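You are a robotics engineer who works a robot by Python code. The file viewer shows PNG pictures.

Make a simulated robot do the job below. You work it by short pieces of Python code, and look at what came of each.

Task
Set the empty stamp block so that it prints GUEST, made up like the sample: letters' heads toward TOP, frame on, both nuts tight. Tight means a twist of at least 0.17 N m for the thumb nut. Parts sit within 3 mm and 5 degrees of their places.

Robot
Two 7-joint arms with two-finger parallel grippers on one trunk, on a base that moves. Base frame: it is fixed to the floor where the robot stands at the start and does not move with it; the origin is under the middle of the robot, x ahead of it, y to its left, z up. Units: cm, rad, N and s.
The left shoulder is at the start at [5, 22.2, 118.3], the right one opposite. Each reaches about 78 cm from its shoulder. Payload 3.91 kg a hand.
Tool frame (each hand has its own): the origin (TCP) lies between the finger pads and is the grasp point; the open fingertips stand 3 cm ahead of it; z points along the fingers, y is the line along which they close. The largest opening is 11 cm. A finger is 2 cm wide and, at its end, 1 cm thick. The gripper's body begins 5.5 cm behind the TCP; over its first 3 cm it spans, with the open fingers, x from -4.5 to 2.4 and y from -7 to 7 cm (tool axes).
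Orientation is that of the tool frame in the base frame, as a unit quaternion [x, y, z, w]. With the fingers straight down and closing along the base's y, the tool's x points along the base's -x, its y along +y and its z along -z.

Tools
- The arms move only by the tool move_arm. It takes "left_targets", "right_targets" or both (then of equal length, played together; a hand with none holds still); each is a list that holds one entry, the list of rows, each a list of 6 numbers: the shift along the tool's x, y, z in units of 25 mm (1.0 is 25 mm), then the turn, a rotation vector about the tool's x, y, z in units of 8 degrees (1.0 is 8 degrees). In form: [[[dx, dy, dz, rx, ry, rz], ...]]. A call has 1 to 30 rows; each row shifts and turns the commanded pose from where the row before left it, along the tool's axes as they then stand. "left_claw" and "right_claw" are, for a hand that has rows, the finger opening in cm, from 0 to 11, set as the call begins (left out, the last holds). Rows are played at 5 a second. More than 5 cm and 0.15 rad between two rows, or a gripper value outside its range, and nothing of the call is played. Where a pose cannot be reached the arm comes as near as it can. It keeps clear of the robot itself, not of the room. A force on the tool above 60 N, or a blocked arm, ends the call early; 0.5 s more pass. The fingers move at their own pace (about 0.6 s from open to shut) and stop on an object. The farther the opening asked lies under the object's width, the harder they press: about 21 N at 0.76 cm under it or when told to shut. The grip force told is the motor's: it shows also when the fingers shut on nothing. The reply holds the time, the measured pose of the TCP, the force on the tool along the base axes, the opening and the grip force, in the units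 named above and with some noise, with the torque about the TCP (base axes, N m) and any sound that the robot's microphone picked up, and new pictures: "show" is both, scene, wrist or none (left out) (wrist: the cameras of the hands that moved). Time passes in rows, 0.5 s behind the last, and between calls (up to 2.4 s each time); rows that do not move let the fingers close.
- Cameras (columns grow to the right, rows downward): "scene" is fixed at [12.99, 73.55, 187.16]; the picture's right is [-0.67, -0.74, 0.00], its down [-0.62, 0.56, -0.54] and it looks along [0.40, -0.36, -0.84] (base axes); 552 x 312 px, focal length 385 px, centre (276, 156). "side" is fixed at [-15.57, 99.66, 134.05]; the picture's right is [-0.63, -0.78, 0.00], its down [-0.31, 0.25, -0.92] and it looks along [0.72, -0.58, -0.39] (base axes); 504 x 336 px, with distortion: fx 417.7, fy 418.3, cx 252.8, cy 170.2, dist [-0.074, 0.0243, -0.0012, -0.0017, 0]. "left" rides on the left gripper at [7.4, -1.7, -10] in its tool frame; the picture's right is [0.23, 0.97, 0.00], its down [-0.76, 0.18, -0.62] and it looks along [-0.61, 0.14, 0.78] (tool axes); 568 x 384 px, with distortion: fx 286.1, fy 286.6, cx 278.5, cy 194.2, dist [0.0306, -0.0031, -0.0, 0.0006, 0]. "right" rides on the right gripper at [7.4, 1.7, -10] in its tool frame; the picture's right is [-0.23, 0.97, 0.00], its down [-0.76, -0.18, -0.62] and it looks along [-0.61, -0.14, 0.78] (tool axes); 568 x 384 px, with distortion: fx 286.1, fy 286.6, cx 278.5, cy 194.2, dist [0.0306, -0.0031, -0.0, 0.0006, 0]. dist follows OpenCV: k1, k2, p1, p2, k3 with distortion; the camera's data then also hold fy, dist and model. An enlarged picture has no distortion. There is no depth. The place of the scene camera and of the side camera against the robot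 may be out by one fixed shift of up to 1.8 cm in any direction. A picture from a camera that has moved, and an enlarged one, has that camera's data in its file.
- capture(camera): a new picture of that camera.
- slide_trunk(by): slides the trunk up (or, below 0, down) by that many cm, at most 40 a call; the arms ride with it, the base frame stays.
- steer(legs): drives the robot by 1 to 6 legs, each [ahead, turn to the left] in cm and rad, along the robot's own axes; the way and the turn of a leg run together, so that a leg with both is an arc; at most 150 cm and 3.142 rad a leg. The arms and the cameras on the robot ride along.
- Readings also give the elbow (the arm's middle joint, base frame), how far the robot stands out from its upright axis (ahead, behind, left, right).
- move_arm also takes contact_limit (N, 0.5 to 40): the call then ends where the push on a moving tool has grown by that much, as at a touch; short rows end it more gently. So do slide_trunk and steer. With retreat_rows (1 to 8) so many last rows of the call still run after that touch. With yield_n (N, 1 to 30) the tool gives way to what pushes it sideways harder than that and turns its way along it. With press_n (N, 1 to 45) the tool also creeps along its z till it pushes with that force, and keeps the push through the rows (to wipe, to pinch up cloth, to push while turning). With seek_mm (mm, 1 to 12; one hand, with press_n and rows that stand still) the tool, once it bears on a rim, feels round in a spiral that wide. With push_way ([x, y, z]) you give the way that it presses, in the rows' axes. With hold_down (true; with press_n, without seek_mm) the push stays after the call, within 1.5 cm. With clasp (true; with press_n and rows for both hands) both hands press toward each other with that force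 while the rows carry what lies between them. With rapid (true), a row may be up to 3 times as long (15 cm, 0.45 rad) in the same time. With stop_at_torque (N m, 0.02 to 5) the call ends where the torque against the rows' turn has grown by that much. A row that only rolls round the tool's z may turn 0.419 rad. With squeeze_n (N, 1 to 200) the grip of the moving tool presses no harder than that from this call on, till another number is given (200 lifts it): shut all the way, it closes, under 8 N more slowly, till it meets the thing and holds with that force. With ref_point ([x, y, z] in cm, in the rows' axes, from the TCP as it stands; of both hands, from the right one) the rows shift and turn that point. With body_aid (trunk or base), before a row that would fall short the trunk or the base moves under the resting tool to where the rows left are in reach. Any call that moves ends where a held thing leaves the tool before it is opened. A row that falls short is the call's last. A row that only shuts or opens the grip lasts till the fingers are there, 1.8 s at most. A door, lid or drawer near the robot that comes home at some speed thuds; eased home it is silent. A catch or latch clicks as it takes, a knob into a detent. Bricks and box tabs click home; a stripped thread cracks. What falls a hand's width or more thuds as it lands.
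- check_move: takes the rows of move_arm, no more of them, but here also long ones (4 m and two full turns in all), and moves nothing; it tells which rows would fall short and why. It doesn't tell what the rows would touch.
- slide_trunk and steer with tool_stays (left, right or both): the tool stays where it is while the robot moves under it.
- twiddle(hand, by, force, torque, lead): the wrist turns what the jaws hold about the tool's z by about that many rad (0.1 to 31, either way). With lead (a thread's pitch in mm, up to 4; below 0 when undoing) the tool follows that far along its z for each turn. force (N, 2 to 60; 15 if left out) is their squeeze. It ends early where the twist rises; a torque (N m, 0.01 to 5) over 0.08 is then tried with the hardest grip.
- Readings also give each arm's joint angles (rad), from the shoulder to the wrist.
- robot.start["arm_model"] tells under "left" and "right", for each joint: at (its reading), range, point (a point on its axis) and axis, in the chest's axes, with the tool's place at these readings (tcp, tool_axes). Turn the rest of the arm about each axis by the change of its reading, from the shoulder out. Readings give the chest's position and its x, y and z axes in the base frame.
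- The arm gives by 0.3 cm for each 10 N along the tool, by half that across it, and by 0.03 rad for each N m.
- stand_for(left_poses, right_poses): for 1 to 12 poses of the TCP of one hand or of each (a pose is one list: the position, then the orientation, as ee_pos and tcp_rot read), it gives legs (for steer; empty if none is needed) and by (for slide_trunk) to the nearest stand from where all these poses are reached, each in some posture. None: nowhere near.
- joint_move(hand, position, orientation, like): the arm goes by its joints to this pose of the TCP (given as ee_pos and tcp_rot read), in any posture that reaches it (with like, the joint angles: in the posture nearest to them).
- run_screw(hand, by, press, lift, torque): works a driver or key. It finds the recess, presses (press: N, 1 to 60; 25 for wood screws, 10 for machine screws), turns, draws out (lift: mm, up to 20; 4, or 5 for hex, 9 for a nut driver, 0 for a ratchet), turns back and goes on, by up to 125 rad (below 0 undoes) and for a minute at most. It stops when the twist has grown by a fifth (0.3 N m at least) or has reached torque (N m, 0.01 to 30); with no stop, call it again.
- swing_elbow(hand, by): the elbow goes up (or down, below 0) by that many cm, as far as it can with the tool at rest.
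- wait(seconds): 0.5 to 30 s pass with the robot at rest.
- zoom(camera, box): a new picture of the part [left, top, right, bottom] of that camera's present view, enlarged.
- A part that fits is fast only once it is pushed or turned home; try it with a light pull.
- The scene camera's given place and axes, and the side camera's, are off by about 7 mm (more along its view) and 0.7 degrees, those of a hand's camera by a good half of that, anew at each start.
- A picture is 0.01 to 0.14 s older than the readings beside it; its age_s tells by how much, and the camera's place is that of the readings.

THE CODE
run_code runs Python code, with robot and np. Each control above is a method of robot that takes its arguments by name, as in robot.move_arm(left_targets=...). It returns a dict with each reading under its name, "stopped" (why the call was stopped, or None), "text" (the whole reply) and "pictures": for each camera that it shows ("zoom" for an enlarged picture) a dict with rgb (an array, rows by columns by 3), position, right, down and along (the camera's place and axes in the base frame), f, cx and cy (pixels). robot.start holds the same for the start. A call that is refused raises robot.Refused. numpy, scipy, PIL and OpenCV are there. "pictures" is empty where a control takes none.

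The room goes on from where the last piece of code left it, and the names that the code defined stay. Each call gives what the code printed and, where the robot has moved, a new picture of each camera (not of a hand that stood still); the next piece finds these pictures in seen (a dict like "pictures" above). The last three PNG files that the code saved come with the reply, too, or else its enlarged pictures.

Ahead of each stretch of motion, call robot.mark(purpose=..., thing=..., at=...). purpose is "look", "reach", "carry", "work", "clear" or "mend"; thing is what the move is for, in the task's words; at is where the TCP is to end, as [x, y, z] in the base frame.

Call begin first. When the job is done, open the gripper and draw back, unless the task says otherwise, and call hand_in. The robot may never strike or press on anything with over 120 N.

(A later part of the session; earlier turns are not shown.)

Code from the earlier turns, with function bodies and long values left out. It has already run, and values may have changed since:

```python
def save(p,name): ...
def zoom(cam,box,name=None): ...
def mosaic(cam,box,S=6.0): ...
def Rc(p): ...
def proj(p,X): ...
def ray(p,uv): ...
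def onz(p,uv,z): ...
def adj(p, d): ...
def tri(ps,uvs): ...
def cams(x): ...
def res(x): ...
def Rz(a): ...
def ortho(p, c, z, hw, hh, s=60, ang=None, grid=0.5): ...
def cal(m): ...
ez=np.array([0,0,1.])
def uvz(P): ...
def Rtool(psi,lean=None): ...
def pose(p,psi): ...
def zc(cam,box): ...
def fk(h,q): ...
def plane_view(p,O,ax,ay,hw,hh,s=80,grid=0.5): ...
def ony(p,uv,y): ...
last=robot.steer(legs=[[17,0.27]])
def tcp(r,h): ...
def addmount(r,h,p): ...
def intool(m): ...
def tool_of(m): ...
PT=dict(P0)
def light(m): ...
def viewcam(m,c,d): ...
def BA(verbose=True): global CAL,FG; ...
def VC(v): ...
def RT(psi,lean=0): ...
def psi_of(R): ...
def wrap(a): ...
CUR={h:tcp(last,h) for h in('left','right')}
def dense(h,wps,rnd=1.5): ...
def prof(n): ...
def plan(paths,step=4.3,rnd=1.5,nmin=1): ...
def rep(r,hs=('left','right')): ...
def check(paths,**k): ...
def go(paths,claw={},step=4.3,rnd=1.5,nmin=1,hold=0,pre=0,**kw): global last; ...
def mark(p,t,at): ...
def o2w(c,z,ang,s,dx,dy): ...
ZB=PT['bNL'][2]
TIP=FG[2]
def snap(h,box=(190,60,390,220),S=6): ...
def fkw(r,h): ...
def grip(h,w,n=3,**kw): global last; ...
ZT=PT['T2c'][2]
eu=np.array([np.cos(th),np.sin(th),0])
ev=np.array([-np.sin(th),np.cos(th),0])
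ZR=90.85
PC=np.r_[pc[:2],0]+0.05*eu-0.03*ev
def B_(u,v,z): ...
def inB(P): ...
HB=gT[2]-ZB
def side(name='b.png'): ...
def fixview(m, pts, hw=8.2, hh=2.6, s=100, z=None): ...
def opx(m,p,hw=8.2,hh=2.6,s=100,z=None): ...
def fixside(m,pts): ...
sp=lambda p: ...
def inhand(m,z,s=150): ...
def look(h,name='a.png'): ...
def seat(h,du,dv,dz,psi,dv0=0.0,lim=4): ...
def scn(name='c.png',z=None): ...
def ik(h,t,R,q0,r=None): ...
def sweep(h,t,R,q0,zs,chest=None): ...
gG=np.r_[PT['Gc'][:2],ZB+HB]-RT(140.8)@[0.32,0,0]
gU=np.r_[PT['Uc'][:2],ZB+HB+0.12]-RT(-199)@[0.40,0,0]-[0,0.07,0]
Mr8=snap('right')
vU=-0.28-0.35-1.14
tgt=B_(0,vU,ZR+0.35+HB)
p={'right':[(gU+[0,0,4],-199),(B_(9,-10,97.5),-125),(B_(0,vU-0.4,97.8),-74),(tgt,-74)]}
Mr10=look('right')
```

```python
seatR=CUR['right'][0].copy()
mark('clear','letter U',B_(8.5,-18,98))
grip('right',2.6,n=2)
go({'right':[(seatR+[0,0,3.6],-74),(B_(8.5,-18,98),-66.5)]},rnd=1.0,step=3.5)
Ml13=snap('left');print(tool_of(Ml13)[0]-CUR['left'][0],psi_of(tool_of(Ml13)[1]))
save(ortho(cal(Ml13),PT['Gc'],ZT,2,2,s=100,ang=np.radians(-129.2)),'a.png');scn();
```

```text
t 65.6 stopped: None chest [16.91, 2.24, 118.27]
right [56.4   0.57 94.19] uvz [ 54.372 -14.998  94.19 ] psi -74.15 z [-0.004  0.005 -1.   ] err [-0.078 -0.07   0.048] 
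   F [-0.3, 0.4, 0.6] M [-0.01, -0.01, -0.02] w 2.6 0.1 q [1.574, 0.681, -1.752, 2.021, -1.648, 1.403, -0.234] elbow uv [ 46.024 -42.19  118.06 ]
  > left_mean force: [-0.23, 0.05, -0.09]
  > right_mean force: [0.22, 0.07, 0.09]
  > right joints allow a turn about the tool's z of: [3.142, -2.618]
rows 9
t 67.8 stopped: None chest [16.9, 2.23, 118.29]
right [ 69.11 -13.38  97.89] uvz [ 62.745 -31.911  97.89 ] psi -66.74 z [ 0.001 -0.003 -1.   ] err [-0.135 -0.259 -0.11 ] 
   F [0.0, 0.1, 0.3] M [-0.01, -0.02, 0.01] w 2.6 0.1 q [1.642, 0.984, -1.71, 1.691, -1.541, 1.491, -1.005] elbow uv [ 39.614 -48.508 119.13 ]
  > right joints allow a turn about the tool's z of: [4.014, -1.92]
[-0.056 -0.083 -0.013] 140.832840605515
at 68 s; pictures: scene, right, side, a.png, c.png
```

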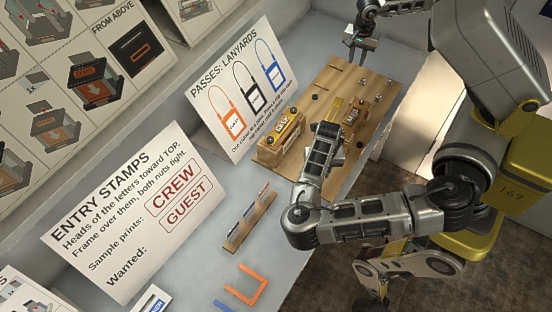

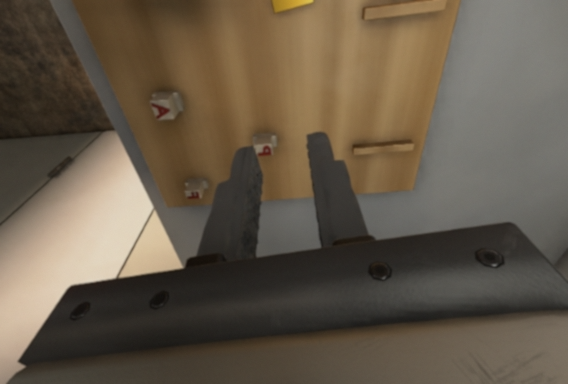

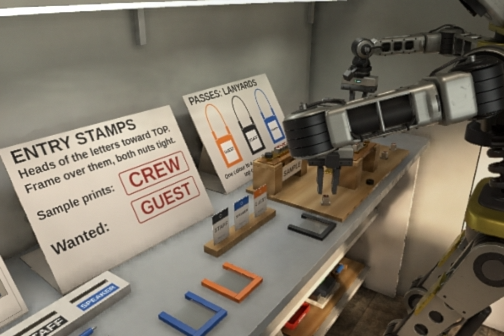

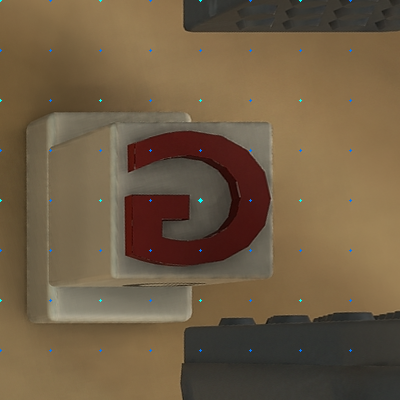

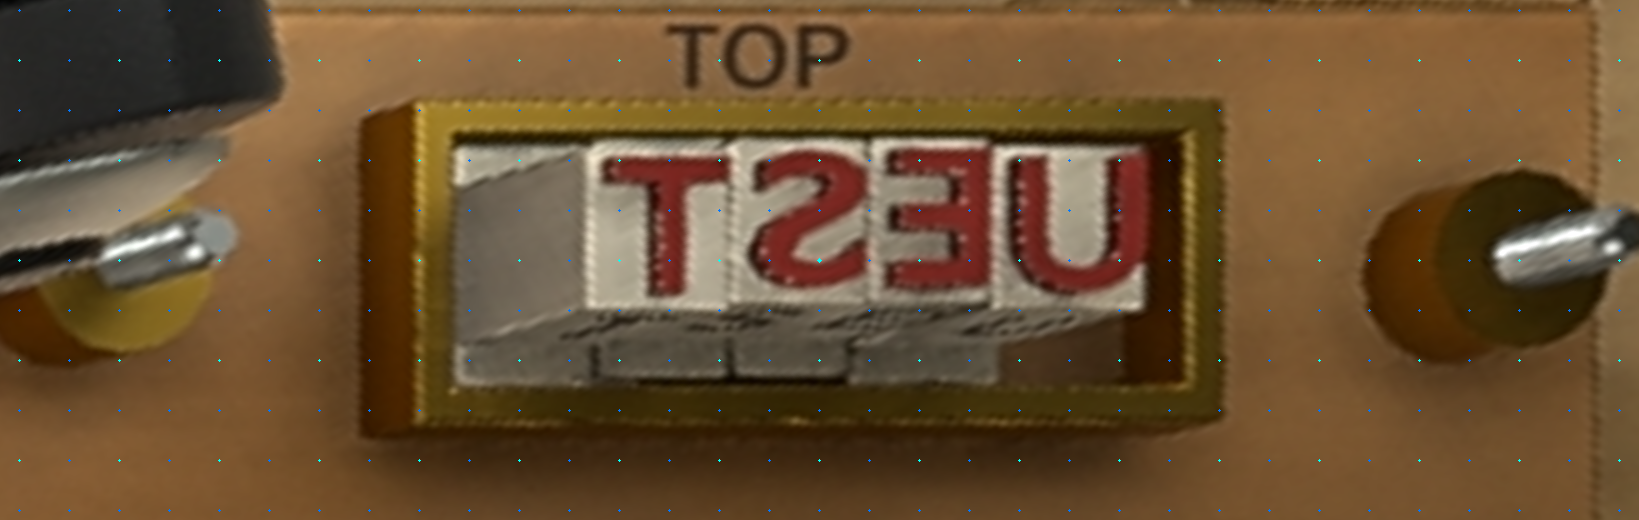

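```python
gG=gG+RT(140.8)@[0.08,-0.07,0]
mark('reach','letter G',gG)
go({'left':[(gG,140.8)]},step=1.0,contact_limit=6)
assert not last['stopped']
grip('left',0,n=4)
Ml14=snap('left');print(tool_of(Ml14)[0]-CUR['left'][0])
save(np.hstack([inhand(Ml14,ZB),inhand(Ml14,ZB+1.15),inhand(Ml14,ZT)]),'c.png')
assert 1.35<last['left_width']<1.65
vG=-1.92-1.12+0.12
p={'left':[(gG+[0,0,4],140.8),(B_(0,13.5,97.8),205),(B_(0,vG,97.7),286),(B_(0,vG,96.95),286)]}
check(p,rnd=1.0)
mark('carry','letter G',B_(0,vG,ZR-0.8+HB))
go(p,rnd=1.0,hold=3)
Ml15=look('left');side();
```

```text
rows 4
t 69.1 stopped: None chest [16.91, 2.25, 118.29]
left [49.23 23.14 85.36] uvz [53.701  8.674 85.36 ] psi 140.85 z [ 0. -0. -1.] err [-0.104  0.14   0.001] 
   F [-0.1, 0.6, 0.4] M [0.02, 0.02, 0.0] w 2.62 0.0 q [1.203, 0.651, -1.62, 1.95, -1.946, 1.433, 0.38] elbow uv [ 45.606  35.806 109.41 ]
  > left joints allow a turn about the tool's z of: [3.491, -2.967]
t 70.2 stopped: None chest [16.91, 2.24, 118.29]
left [49.23 23.14 85.35] uvz [53.701  8.674 85.35 ] psi 140.85 z [ 0. -0. -1.] err [-0.104  0.14  -0.009] 
   F [0.0, 0.0, -0.8] M [-0.01, 0.0, -0.01] w 1.49 21.1 q [1.203, 0.651, -1.62, 1.95, -1.946, 1.433, 0.38] elbow uv [ 45.606  35.806 109.41 ]
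  > left_mean force: [0.13, -0.01, -0.12]
  > right_mean force: [0.26, -0.11, 0.13]
  > left joints allow a turn about the tool's z of: [3.491, -2.967]
[-0.086  0.015  0.064]
{'left': 22} every row is in reach
rows 25
t 75.3 stopped: None chest [16.91, 2.24, 118.25]
left [56.83 -1.04 97.1 ] uvz [ 54.342 -16.664  97.1  ] psi -74.15 z [ 0.003 -0.002 -1.   ] err [-0.087 -0.072  0.15 ] 
   F [0.2, -0.4, 0.1] M [0.0, 0.02, 0.02] w 1.49 20.9 q [1.213, -0.227, -1.243, 1.328, -2.03, 1.854, 3.011] elbow uv [ 48.966  10.698 108.53 ]
  > left_mean force: [-0.08, 0.17, -0.35]
  > right_mean force: [0.14, -0.01, -0.15]
  > left joints allow a turn about the tool's z of: [5.934, 0.0]
cam-cmd [-0.118 -0.088  0.079] -74.10047658278174 cam at [ -1.716   4.172 106.582]
at 75 s; pictures: scene, left, side, c.png, a.png, b.png
```

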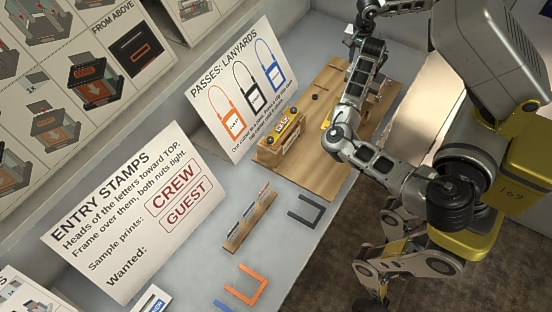

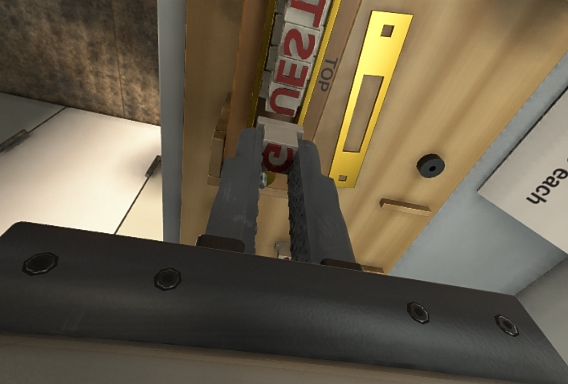

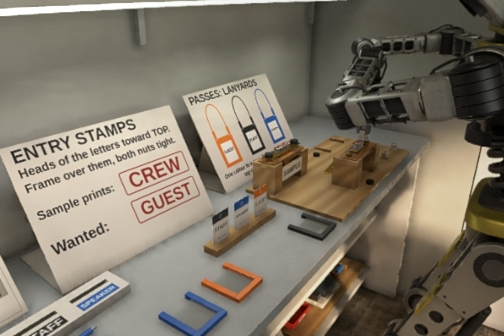

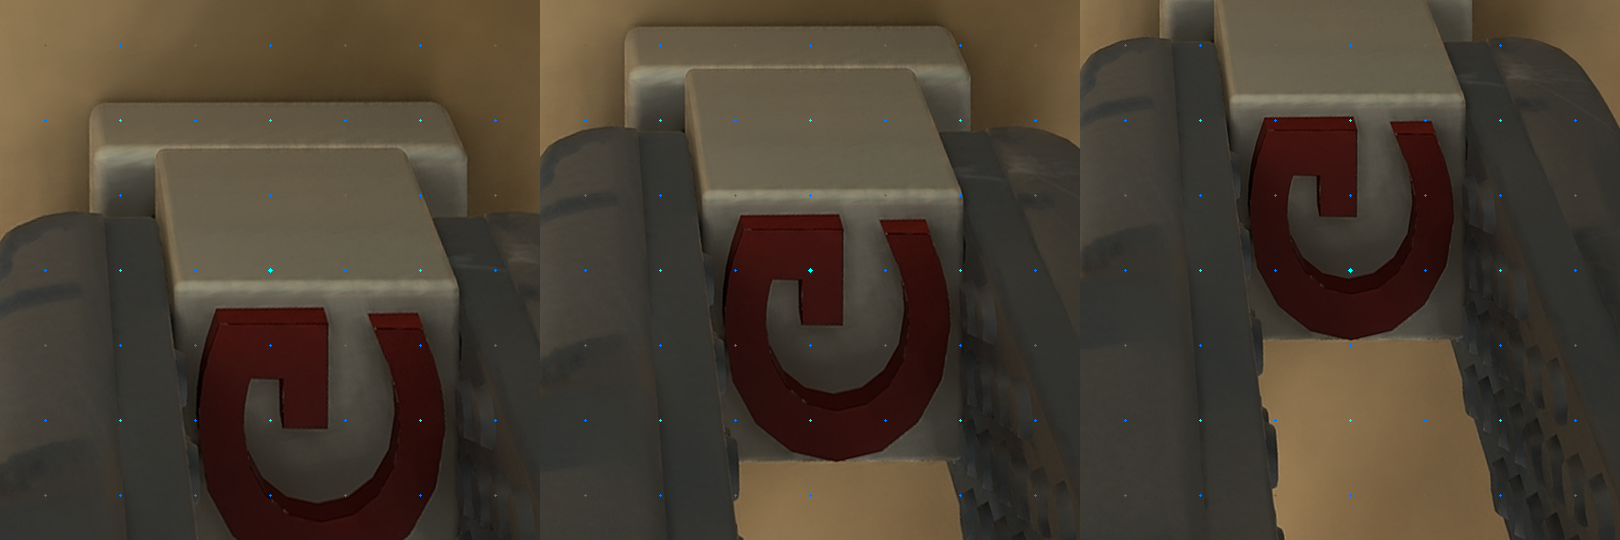

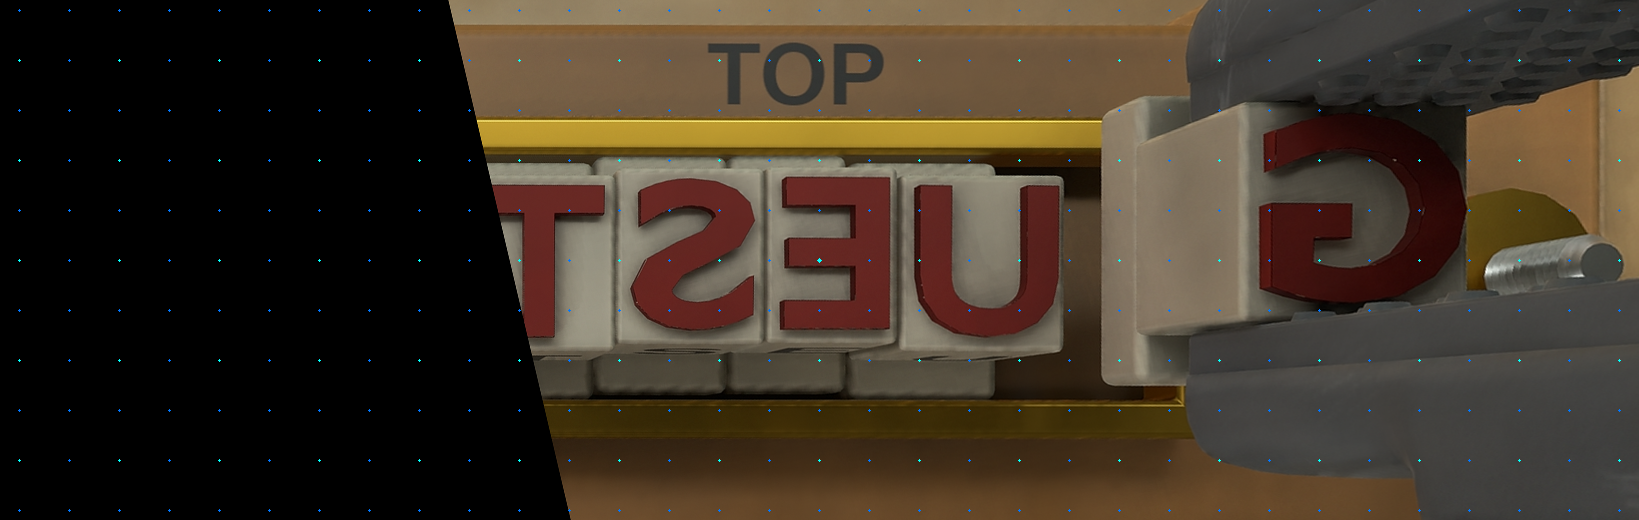

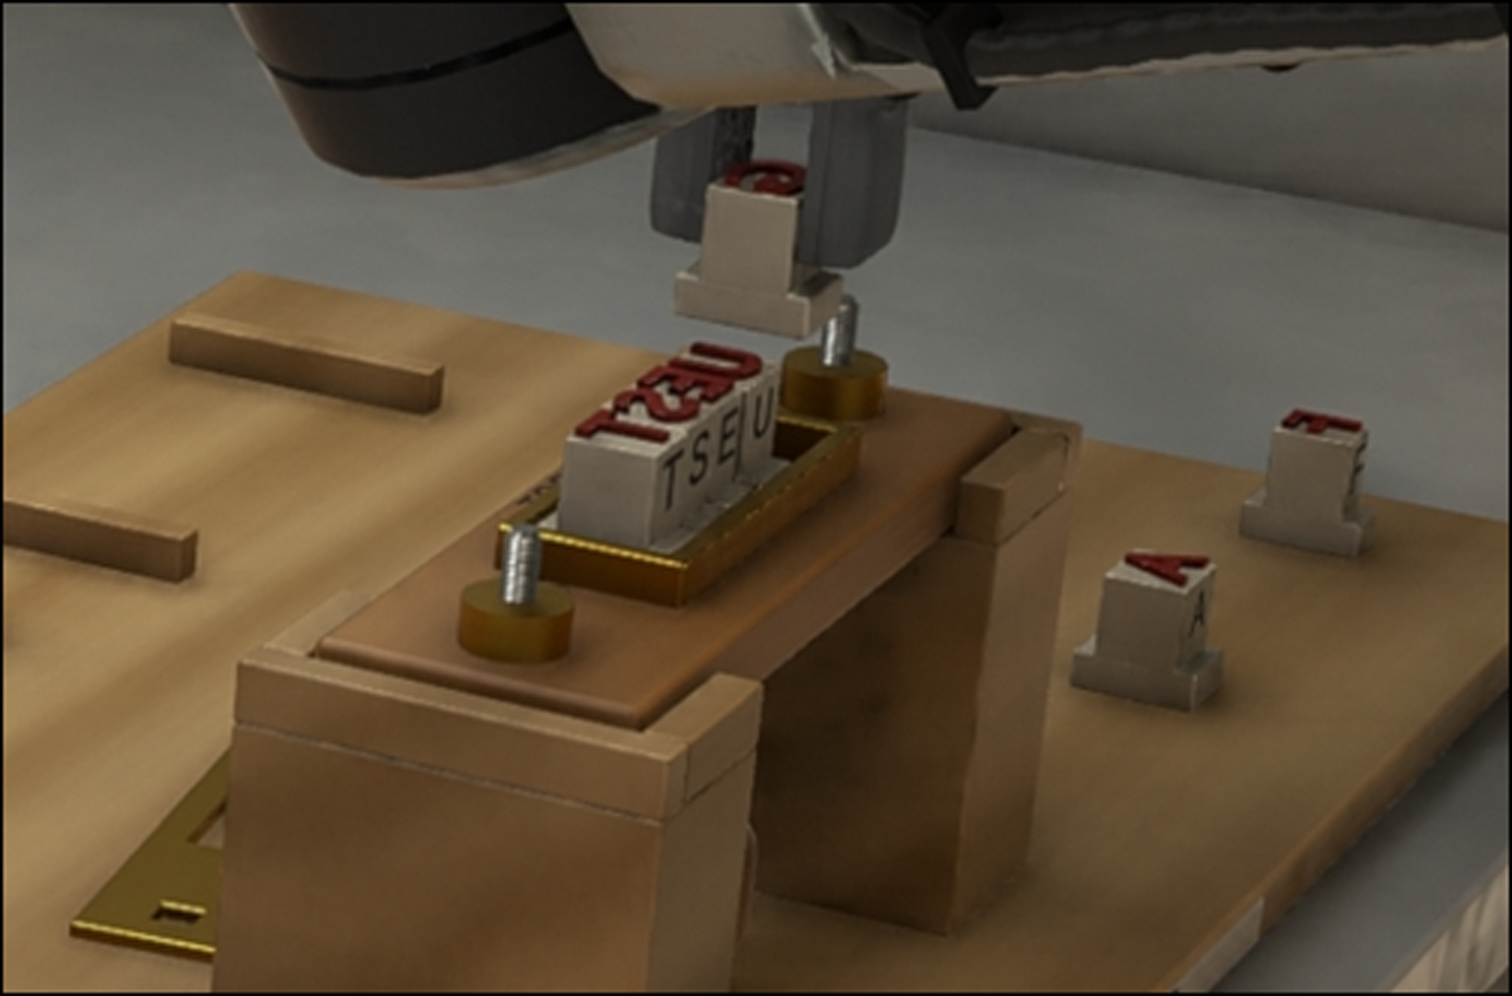

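```python
t=CUR['left'][0].copy()
go({'left':[(t-0.07*ev-0.25*ez,286),(t-0.07*ev-1.87*ez,286)]},step=0.5,rnd=0.1,hold=2,contact_limit=4)
Ml16=look('left')
```

```text
rows 8
t 77.1 stopped: None chest [16.91, 2.24, 118.25]
left [56.87 -1.06 95.25] uvz [ 54.375 -16.694  95.25 ] psi -74.22 z [ 0.003 -0.002 -1.   ] err [-0.067 -0.025  0.17 ] 
   F [-0.5, -0.3, 0.6] M [0.0, 0.0, -0.02] w 1.49 21.0 q [1.183, -0.22, -1.272, 1.321, -2.049, 1.817, 3.002] elbow uv [ 48.841  10.879 107.92 ]
  > left_mean force: [0.02, -0.02, -0.34]
  > right_mean force: [0.18, 0.24, 0.38]
  > left joints allow a turn about the tool's z of: [5.934, -0.175]
cam-cmd [ 0.013 -0.022  0.11 ] -74.13449643975778 cam at [ -1.592   4.168 104.742]
at 77 s; pictures: scene, left, side, a.png
```

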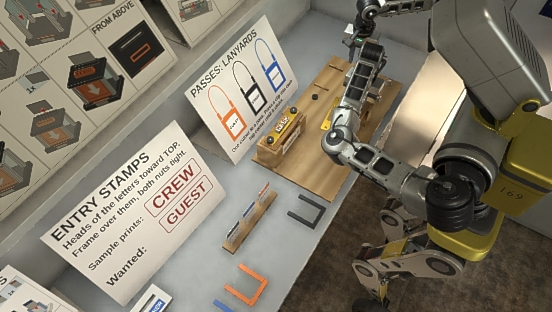

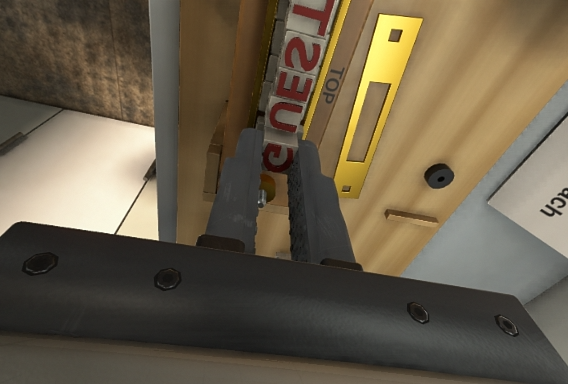

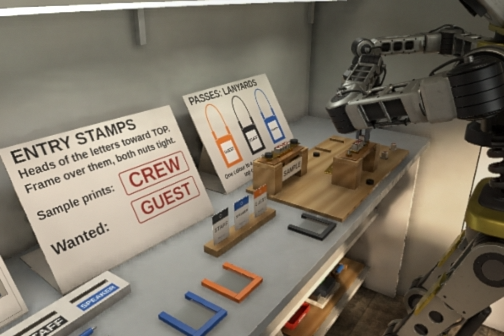

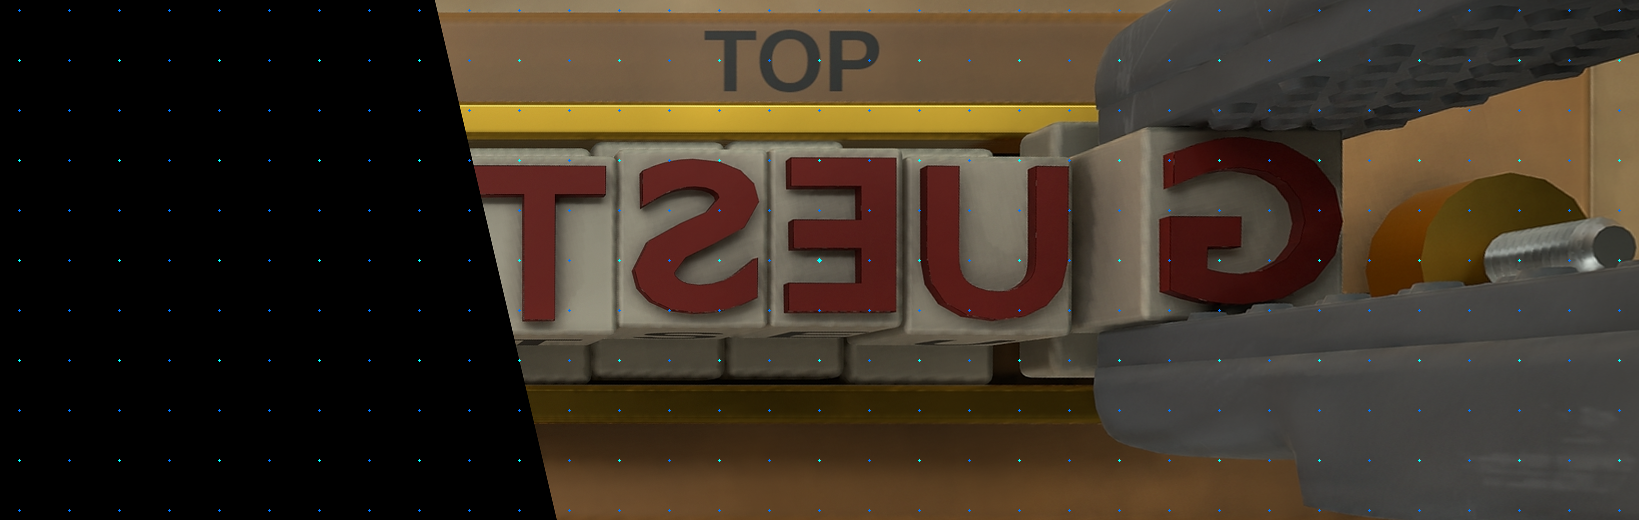

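```python
seat('left',0.01,0.03,1.10,286)
Ml17=look('left')
```

```text
rows 8
t 79.3 stopped: stopped in row 8 (left hand): the force on the tool changed by as much as was asked; the commanded pose now lies on the row's line, as far along as the tool got chest [16.9, 2.25, 118.25]
left [56.85 -0.96 94.28] uvz [ 54.383 -16.593  94.28 ] psi -74.22 z [ 0.003 -0.002 -1.   ] err [0. 0. 0.] 
   F [-0.2, 0.5, 0.2] M [0.0, -0.01, 0.0] w 1.49 21.0 q [1.169, -0.216, -1.286, 1.316, -2.059, 1.799, 2.997] elbow uv [ 48.517  11.128 107.34 ]
  > left_mean force: [-0.04, -0.31, 4.28]
  > right_mean force: [-0.02, -0.44, -0.14]
  > left joints allow a turn about the tool's z of: [5.934, 0.0]
  > stopped in row 8 (left hand): the force on the tool changed by as much as was asked; the commanded pose now lies on the row's line, as far along as the tool got
cam-cmd [ 0.045 -0.136 -0.061] -74.09254681344392 cam at [ -1.629   4.148 103.772]
at 79 s; pictures: scene, left, side, a.png
```

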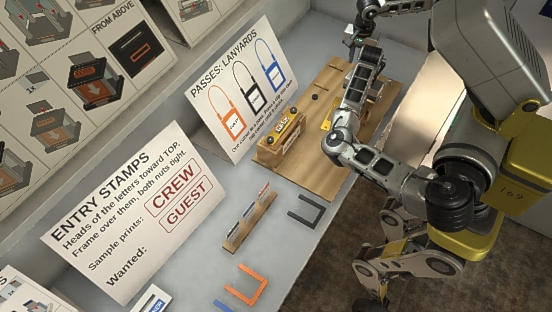

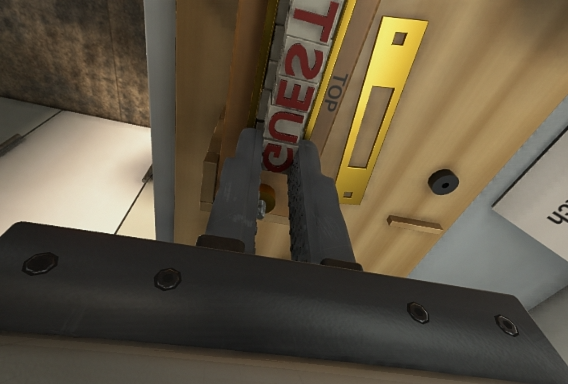

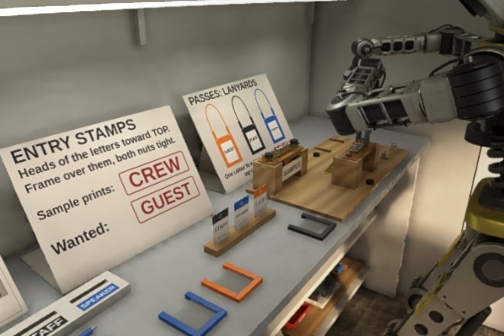

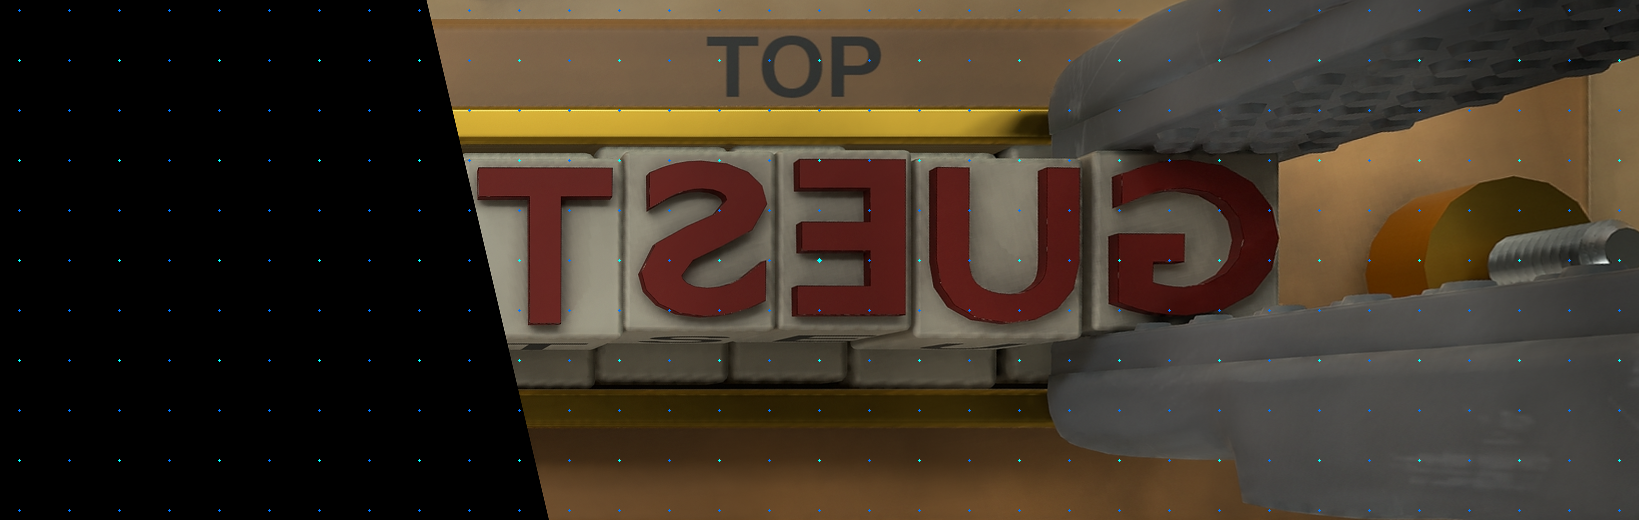

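```python
CUR['left']=((tcp(last,'left')[0]+tool_of(Ml17)[0])/2+[0.04,0,-0.08],RT(286))
seatL=CUR['left'][0].copy()
mark('clear','letter G',B_(3,21,99))
grip('left',2.6,n=2)
go({'left':[(seatL+[0,0,3.6],286),(B_(3,21,99),250)]},rnd=1.0,claw={'left':3.4})
side();Mc3=mosaic('scene',[295,75,402,165],S=6);
fc=(PT['fFL']+PT['fNR'])/2;print(inB(fc))
save(np.vstack([ortho(cal(Mc3),PC,92.41,8.6,2.2,s=100),ortho(cal(Mc3),fc,81.55,8.6,2.2,s=100,ang=np.radians(23.6)),ortho(cal(Ml15),fc,81.55,8.6,2.2,s=100,ang=np.radians(23.6)),ortho(VC('r1'),fc,81.55,8.6,2.2,s=100,ang=np.radians(23.6))]),'a.png')
save(ortho(VC('r1'),PC,89.75,10,4.5,s=70),'c.png')
```

```text
t 80.0 stopped: None chest [16.91, 2.24, 118.25]
left [56.85 -0.95 94.28] uvz [ 54.386 -16.583  94.28 ] psi -74.22 z [ 0.003 -0.002 -1.   ] err [-0.08   0.069  0.11 ] 
   F [-0.2, -0.4, -1.0] M [0.03, 0.01, 0.0] w 2.59 0.1 q [1.169, -0.216, -1.286, 1.316, -2.059, 1.799, 2.997] elbow uv [ 48.517  11.128 107.34 ]
  > left_mean force: [0.39, -0.04, 0.37]
  > right_mean force: [-0.1, 0.21, -0.44]
  > left joints allow a turn about the tool's z of: [5.934, 0.0]
rows 9
t 82.3 stopped: None chest [16.91, 2.24, 118.24]
left [53.21 22.74 98.86] uvz [57.417  7.192 98.86 ] psi -109.95 z [ 0.003 -0.005 -1.   ] err [ 0.002 -0.112 -0.14 ] 
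   F [-0.1, 0.5, 0.0] M [0.0, 0.02, -0.01] w 3.4 0.1 q [1.333, 0.576, -1.302, 1.899, -1.719, 1.759, 2.236] elbow uv [ 47.506  34.159 112.46 ]
  > left joints allow a turn about the tool's z of: [5.236, -0.698]
[ 8.61  -4.977 81.55 ]
at 82 s; pictures: scene, left, side, b.png, a.png, c.png
```

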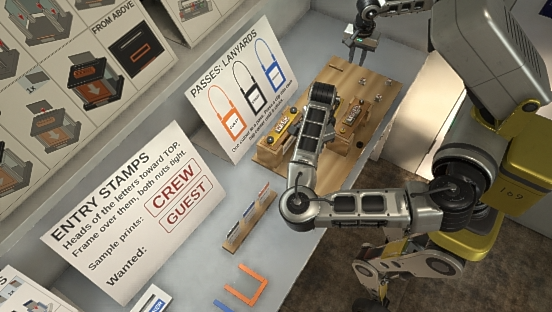

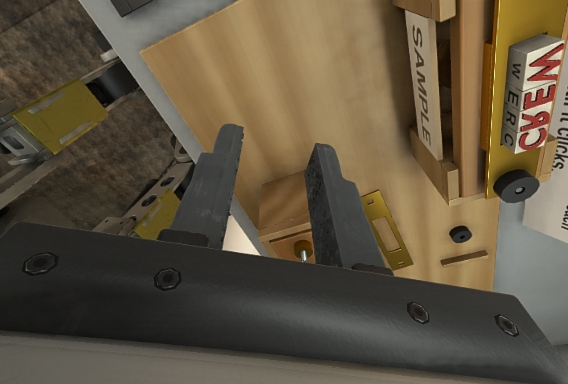

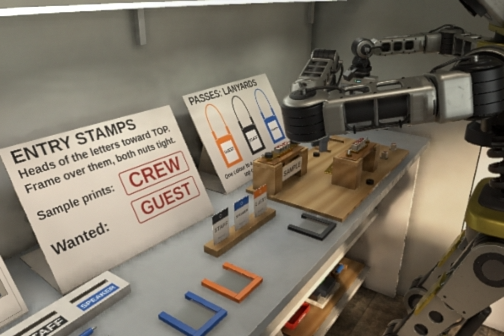

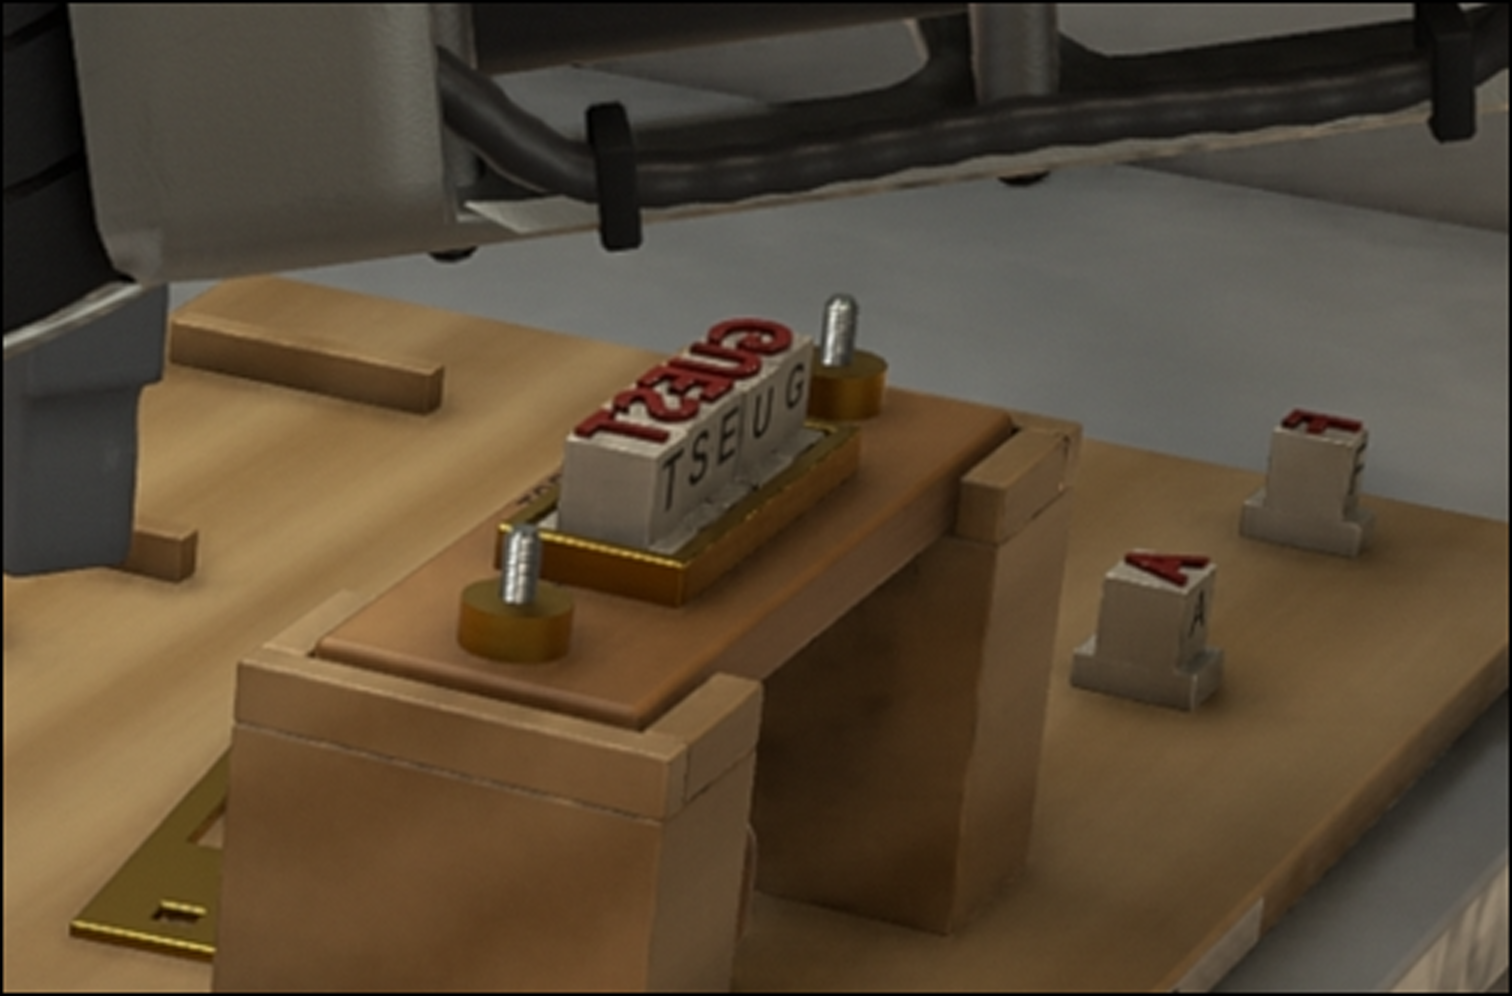

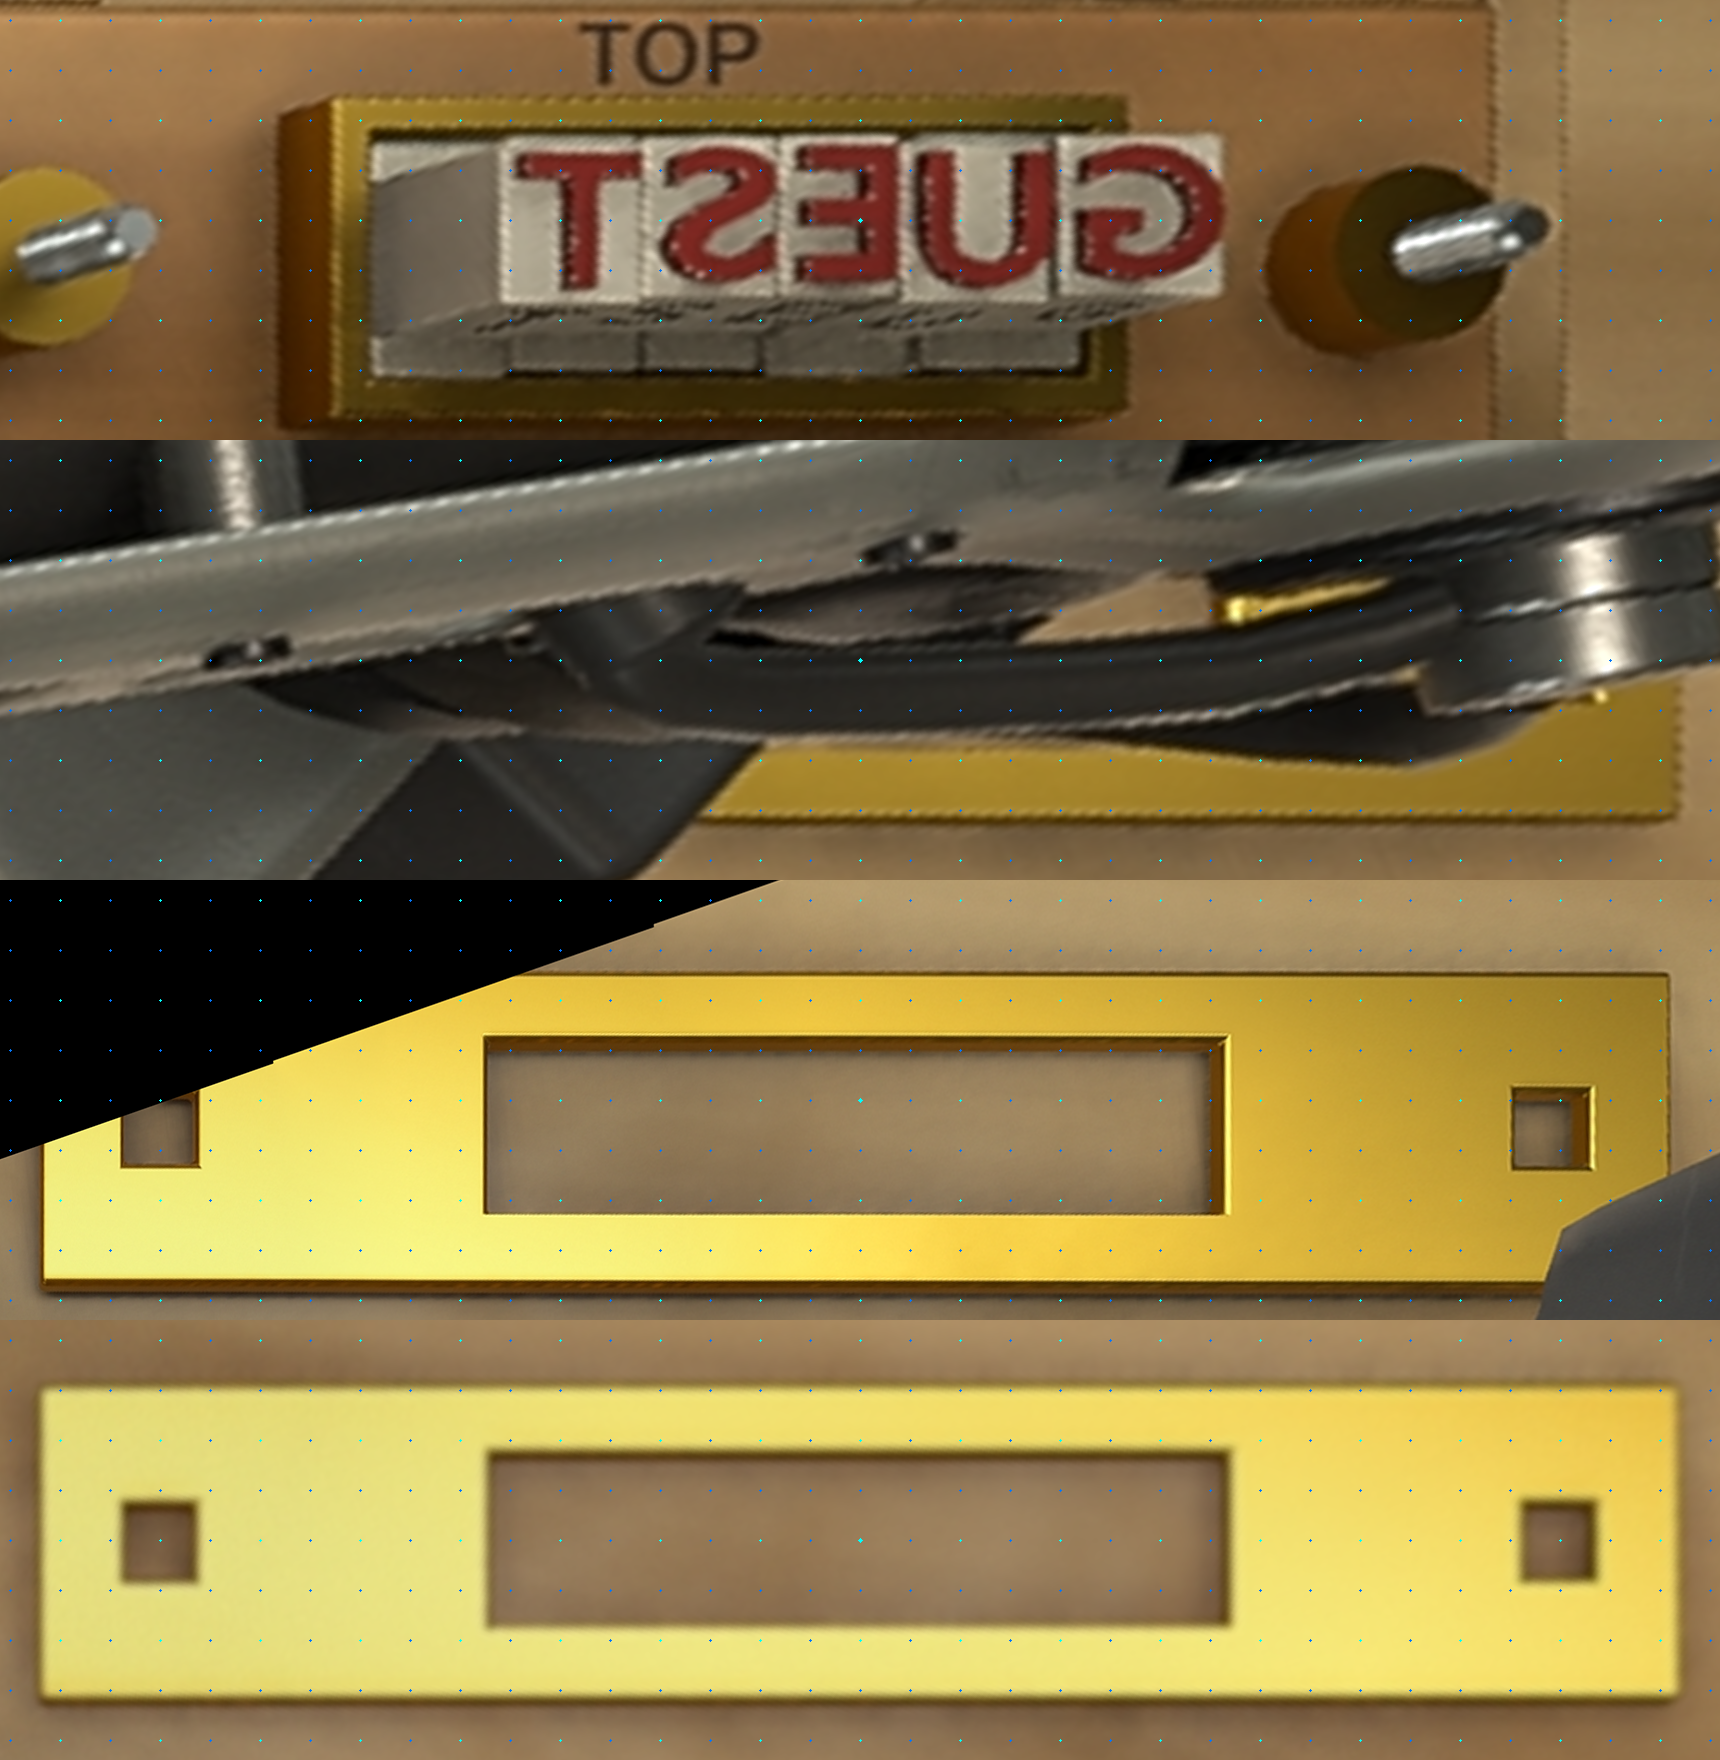

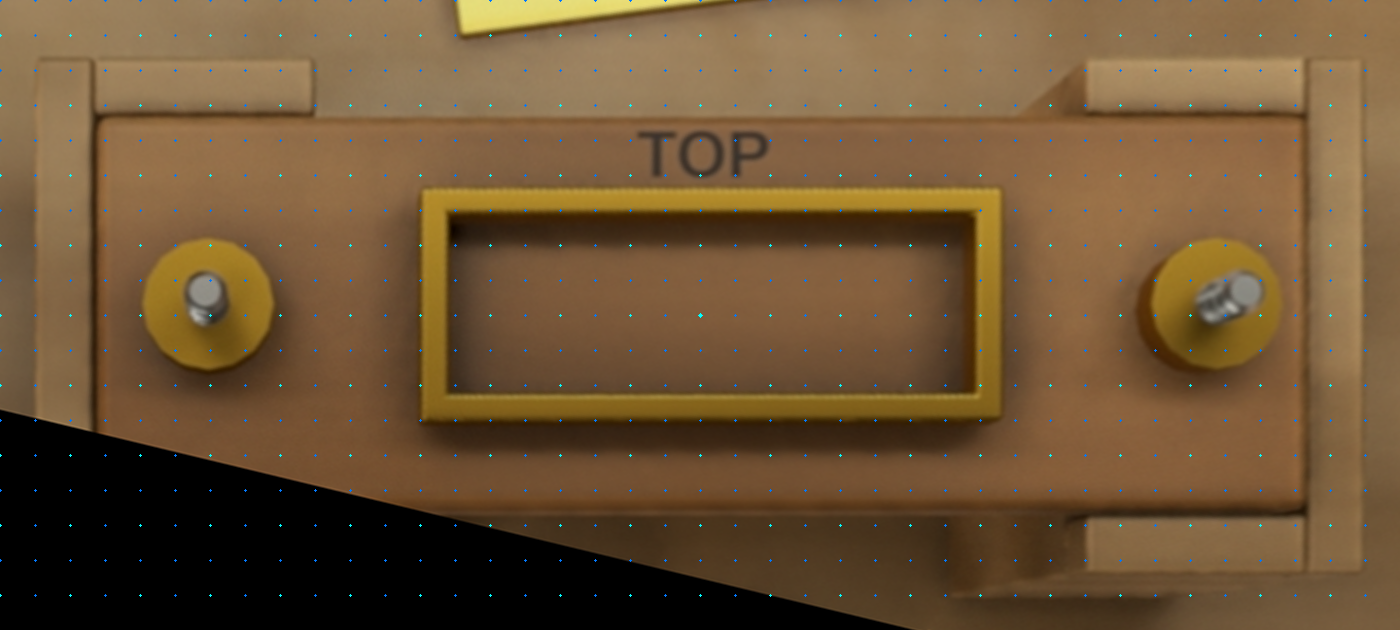

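```python
gF=np.r_[fc[:2],ZB+TIP]+RT(-66.4)@[0,0.42,0]
mark('reach','frame',gF)
p={'right':[(gF+[0,0,6]+0.3*eu,-66.4),(gF+[0,0,1.0],-66.4)]}
check(p)
go(p,claw={'right':4.8},step=3.5,hold=2)
Mr12=snap('right',(170,0,390,260));print(uvz(tool_of(Mr12)[0]-CUR['right'][0]),tool_of(Mr12)[1][:,2])
save(ortho(cal(Mr12),fc,81.6,8.6,3.2,s=100,ang=np.radians(23.6)),'a.png');side();
```

```text
{'right': 7} every row is in reach
rows 10
t 84.4 stopped: None chest [16.91, 2.25, 118.26]
right [66.15 -0.51 84.93] uvz [ 63.447 -18.724  84.93 ] psi -66.84 z [ 0.001 -0.003 -1.   ] err [ 0.005 -0.106 -0.279] 
   F [0.2, 0.5, -0.4] M [-0.02, 0.01, -0.01] w 4.81 0.0 q [1.401, 0.597, -1.799, 1.553, -1.714, 1.25, -0.712] elbow uv [ 46.626 -40.126 113.39 ]
  > left_mean force: [-0.07, 0.09, -0.29]
  > right_mean force: [0.03, 0.22, -0.26]
  > right joints allow a turn about the tool's z of: [3.665, -2.269]
[-0.101 -0.124 -0.009] [-0.    -0.004 -1.   ]
at 84 s; pictures: scene, right, side, a.png, b.png
```

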